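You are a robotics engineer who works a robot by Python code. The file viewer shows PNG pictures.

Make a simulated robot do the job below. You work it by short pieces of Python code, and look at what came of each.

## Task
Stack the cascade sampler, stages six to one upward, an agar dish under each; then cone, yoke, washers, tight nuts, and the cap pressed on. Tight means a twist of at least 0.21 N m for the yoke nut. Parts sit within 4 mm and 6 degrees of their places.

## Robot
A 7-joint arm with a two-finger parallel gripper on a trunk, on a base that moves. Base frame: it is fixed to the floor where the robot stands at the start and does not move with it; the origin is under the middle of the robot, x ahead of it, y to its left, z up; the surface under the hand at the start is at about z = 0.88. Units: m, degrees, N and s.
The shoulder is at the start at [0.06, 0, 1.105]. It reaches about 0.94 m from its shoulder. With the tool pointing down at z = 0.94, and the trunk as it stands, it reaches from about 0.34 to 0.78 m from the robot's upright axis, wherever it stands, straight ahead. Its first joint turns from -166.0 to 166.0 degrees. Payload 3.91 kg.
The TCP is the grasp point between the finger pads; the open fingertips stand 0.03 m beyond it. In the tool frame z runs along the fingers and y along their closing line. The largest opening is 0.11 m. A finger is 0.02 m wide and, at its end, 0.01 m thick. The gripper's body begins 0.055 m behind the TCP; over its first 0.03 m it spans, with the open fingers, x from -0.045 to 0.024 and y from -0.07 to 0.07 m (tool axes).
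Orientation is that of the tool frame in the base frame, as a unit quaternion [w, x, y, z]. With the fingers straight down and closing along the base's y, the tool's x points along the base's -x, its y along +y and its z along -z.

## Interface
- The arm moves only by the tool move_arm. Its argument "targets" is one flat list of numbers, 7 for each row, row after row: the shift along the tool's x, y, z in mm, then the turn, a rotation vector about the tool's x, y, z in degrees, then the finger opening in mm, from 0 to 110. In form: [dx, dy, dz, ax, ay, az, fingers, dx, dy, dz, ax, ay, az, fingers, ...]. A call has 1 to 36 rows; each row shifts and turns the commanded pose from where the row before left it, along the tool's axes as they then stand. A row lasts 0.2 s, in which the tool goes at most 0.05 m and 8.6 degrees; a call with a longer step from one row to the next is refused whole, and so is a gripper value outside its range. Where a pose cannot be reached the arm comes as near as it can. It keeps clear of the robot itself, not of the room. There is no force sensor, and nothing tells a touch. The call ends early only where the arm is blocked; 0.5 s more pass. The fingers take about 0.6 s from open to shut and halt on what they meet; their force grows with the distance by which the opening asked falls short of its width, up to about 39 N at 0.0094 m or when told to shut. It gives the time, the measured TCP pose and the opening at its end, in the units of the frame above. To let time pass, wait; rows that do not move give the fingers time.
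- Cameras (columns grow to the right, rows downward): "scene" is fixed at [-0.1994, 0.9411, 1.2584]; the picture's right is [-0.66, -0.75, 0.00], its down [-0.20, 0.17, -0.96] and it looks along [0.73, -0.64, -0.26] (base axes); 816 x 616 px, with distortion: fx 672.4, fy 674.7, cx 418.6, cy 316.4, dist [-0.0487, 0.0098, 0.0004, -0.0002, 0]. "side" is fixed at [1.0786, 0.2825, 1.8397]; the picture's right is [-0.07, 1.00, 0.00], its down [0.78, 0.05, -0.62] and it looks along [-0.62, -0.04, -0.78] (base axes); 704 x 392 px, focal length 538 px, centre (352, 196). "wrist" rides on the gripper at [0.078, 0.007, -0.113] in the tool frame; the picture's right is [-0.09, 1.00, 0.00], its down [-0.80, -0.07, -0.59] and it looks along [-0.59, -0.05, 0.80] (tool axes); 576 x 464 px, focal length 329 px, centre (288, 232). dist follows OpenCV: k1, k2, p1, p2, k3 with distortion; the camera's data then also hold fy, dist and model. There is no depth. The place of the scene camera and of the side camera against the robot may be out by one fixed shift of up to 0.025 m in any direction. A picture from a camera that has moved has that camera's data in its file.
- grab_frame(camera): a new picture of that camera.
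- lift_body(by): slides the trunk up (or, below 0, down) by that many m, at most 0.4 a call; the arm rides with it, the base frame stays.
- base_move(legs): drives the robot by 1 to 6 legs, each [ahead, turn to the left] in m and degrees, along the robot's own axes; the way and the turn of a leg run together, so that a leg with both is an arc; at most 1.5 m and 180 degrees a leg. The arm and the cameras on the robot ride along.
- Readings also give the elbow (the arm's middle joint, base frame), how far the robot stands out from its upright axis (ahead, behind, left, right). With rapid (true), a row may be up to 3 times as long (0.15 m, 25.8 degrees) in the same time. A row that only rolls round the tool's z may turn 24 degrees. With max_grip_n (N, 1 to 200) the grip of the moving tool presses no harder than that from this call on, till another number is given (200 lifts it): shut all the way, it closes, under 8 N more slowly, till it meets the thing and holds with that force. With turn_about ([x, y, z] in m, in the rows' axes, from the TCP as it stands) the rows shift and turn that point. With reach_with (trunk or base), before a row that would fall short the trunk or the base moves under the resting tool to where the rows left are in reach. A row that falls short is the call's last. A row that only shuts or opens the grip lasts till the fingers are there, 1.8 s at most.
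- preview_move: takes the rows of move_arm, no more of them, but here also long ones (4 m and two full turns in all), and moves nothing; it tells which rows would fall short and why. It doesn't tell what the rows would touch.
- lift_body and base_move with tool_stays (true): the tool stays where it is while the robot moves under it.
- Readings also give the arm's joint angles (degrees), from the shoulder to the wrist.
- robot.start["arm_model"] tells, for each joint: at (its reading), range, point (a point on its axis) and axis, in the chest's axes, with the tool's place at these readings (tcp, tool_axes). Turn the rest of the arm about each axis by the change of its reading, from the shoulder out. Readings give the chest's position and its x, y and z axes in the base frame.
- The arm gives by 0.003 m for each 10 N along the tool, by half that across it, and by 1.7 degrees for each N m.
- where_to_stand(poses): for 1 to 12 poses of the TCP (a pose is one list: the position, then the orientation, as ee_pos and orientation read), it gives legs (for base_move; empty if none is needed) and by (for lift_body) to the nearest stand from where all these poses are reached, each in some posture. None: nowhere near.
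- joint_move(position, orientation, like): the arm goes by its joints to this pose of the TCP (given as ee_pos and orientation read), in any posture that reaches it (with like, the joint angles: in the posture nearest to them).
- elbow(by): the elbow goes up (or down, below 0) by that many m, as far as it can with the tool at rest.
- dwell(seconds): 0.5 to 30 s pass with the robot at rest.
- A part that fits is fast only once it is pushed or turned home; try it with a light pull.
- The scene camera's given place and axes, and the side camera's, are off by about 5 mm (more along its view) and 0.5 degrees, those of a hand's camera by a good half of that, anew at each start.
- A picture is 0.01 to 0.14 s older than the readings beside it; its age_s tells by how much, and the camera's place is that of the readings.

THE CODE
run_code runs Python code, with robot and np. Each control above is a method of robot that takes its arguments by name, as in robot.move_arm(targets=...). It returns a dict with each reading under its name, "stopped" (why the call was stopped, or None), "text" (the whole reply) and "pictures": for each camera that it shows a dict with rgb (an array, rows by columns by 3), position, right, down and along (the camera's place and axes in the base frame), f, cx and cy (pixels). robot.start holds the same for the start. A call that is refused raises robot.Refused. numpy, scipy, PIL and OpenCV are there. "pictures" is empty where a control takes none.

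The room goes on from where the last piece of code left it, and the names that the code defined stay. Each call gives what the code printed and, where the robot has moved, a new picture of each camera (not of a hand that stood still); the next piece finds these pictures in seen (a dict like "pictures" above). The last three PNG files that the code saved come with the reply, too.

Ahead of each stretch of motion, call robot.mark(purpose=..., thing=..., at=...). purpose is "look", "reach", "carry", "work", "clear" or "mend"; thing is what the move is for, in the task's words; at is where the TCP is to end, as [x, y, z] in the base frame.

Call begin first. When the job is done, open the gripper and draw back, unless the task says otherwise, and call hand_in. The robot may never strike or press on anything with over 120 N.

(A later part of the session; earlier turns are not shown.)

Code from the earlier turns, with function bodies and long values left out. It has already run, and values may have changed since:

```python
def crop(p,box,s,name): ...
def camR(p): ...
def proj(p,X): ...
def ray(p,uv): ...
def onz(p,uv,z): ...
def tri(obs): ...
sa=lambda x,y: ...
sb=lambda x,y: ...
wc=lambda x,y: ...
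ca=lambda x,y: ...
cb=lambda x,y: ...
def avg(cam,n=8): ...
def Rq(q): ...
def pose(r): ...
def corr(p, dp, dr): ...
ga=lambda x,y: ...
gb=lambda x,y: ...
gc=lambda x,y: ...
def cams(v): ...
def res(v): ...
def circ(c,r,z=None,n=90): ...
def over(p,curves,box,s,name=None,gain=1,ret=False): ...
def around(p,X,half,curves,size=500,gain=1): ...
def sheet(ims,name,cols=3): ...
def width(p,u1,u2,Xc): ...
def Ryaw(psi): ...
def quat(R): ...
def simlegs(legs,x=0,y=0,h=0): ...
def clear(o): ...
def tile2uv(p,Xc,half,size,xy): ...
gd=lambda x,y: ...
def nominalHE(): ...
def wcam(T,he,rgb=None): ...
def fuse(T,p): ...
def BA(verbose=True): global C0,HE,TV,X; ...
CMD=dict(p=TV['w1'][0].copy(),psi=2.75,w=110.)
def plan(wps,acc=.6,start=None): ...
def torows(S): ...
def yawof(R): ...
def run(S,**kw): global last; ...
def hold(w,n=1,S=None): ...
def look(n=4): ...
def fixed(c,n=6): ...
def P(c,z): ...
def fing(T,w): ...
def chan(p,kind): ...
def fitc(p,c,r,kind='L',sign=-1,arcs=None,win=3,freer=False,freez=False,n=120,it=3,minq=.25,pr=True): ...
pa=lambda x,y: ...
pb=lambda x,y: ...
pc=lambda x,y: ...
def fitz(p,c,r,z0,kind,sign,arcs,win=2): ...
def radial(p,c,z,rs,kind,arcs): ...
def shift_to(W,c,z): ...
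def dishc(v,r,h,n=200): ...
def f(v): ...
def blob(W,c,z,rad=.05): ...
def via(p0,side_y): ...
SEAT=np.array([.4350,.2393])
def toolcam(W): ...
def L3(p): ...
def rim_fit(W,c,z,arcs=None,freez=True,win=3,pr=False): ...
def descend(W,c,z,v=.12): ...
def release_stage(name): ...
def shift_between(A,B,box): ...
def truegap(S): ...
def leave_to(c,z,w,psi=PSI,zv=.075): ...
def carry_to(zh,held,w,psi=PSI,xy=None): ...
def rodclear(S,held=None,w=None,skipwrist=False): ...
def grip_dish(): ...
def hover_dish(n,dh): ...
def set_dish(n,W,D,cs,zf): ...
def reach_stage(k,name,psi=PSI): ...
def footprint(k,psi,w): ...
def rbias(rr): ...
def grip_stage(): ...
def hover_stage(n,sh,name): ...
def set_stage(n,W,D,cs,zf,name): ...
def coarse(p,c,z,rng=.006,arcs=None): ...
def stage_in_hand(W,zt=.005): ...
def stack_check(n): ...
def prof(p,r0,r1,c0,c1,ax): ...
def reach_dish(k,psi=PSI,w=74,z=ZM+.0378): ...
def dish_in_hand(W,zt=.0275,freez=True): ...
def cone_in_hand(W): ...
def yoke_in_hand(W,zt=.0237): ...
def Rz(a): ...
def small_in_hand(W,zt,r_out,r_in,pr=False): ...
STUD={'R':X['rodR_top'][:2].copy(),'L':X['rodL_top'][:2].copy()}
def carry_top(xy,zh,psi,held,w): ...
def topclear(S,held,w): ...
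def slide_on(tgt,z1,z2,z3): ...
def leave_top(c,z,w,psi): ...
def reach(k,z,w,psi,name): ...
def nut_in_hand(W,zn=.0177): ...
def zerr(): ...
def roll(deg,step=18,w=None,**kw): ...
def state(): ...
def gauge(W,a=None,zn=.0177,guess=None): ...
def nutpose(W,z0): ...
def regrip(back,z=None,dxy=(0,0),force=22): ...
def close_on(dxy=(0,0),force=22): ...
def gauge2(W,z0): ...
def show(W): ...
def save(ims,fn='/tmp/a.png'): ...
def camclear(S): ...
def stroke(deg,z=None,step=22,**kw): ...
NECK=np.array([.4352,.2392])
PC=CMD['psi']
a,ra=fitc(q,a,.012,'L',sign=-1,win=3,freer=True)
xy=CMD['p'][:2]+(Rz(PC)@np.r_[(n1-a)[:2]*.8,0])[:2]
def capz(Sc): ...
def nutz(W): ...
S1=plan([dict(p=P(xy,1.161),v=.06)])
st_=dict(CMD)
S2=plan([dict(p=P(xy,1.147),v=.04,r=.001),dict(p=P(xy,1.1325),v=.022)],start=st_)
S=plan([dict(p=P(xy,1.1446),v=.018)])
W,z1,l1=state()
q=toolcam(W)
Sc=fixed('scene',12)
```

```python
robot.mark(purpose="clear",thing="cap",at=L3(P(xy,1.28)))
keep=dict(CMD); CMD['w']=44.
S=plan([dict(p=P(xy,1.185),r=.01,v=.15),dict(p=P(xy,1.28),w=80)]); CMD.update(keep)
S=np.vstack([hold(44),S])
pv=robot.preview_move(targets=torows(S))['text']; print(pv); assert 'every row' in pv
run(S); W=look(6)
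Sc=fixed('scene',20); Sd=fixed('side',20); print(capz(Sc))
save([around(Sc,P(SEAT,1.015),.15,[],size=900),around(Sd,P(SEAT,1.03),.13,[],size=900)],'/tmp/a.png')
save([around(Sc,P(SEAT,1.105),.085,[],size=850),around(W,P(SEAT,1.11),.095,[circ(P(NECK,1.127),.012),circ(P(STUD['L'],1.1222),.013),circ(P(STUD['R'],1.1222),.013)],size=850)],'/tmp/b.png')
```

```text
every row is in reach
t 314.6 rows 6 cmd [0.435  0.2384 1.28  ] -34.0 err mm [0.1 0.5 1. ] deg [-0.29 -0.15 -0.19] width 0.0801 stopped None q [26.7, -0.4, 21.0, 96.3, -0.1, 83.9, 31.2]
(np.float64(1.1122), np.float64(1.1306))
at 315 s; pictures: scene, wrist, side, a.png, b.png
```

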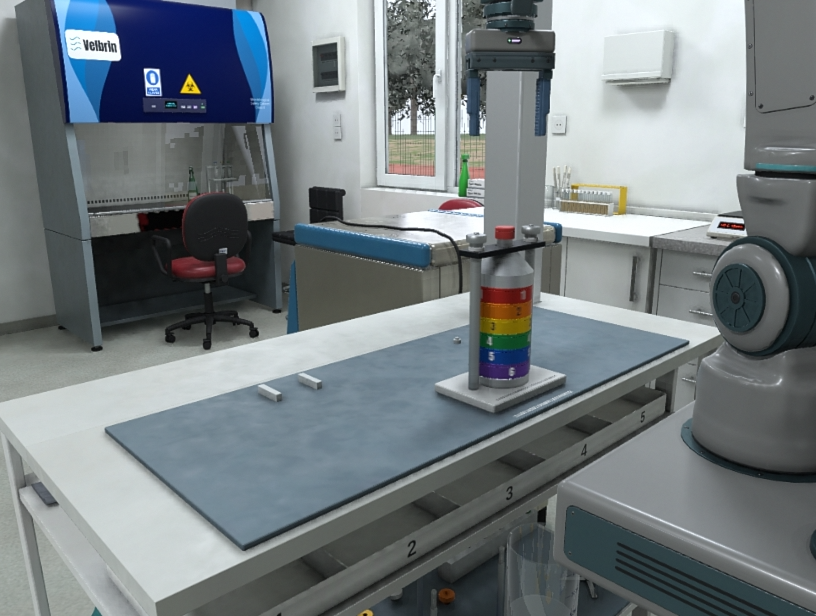

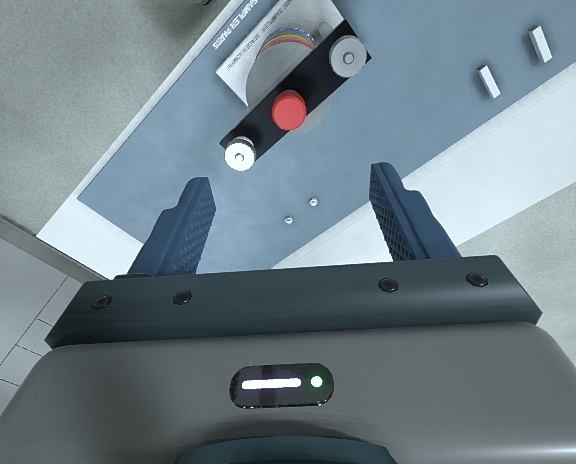

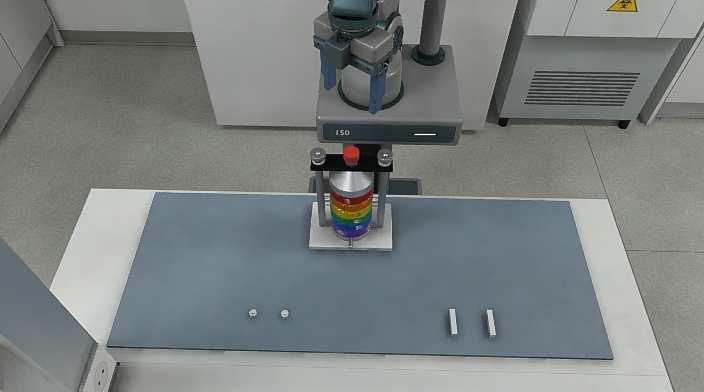

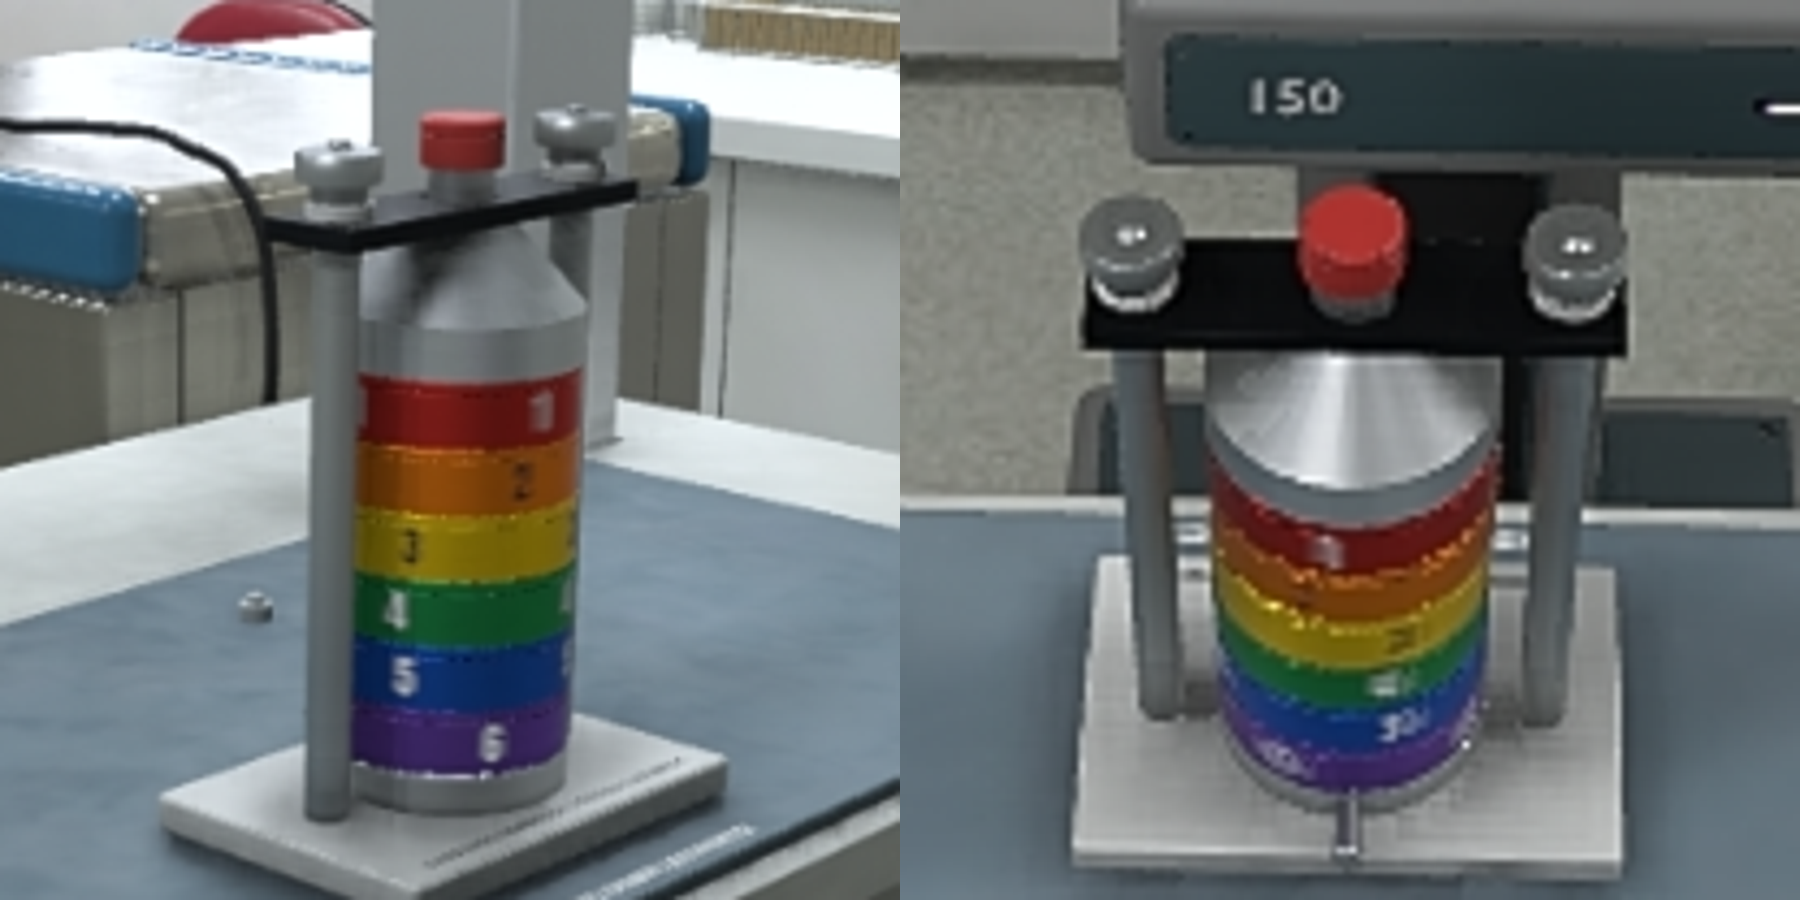

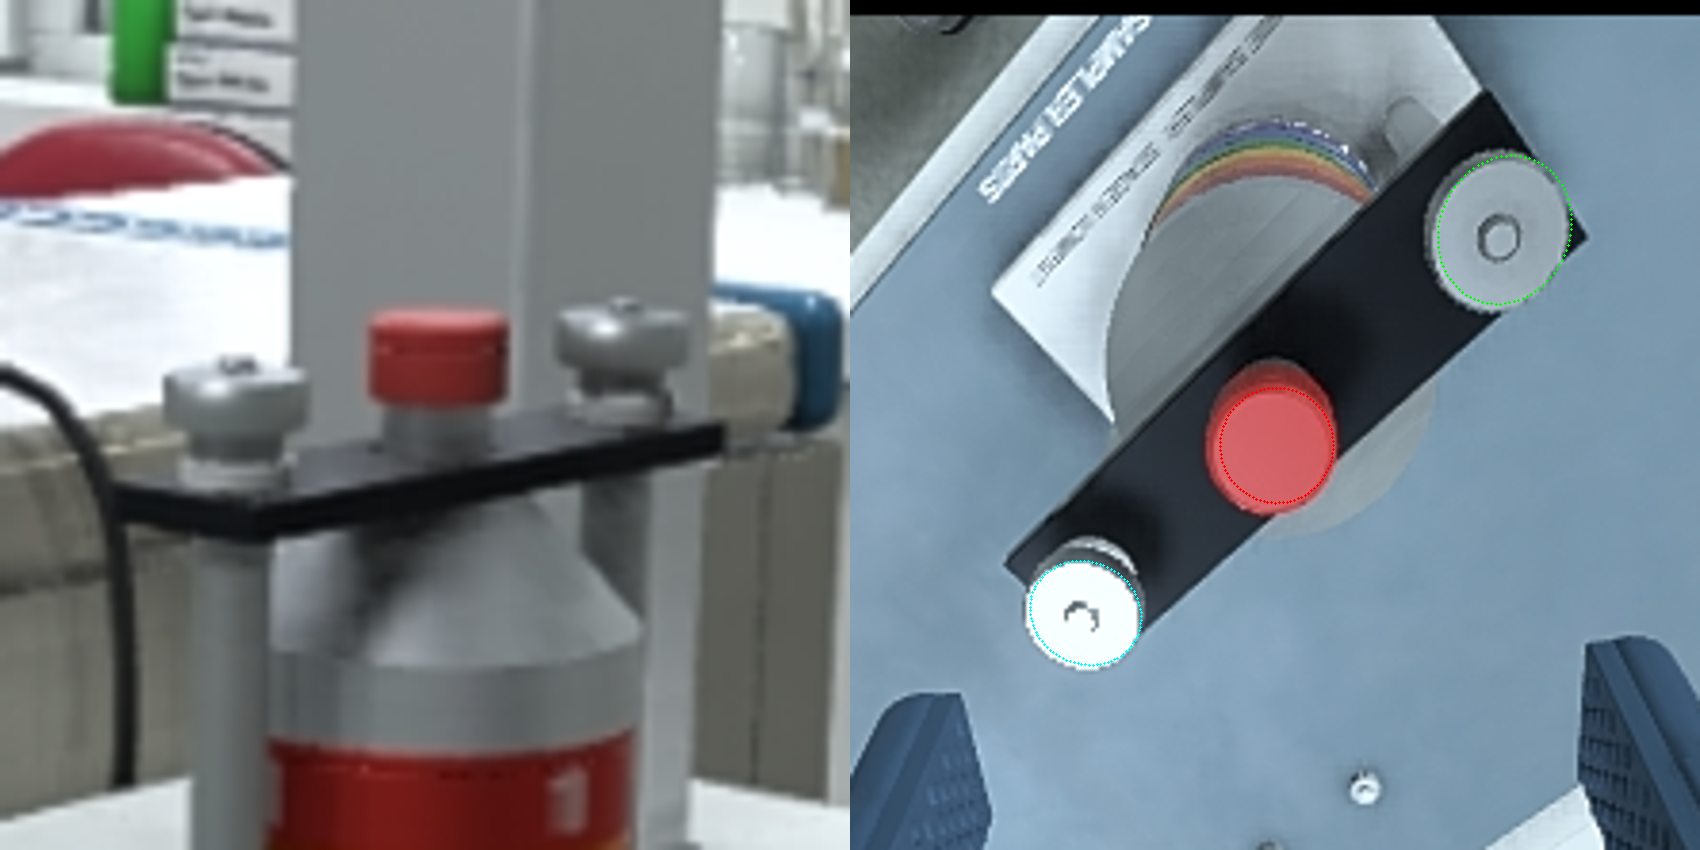

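Request:
hand_in()

```text
Handed in.
```

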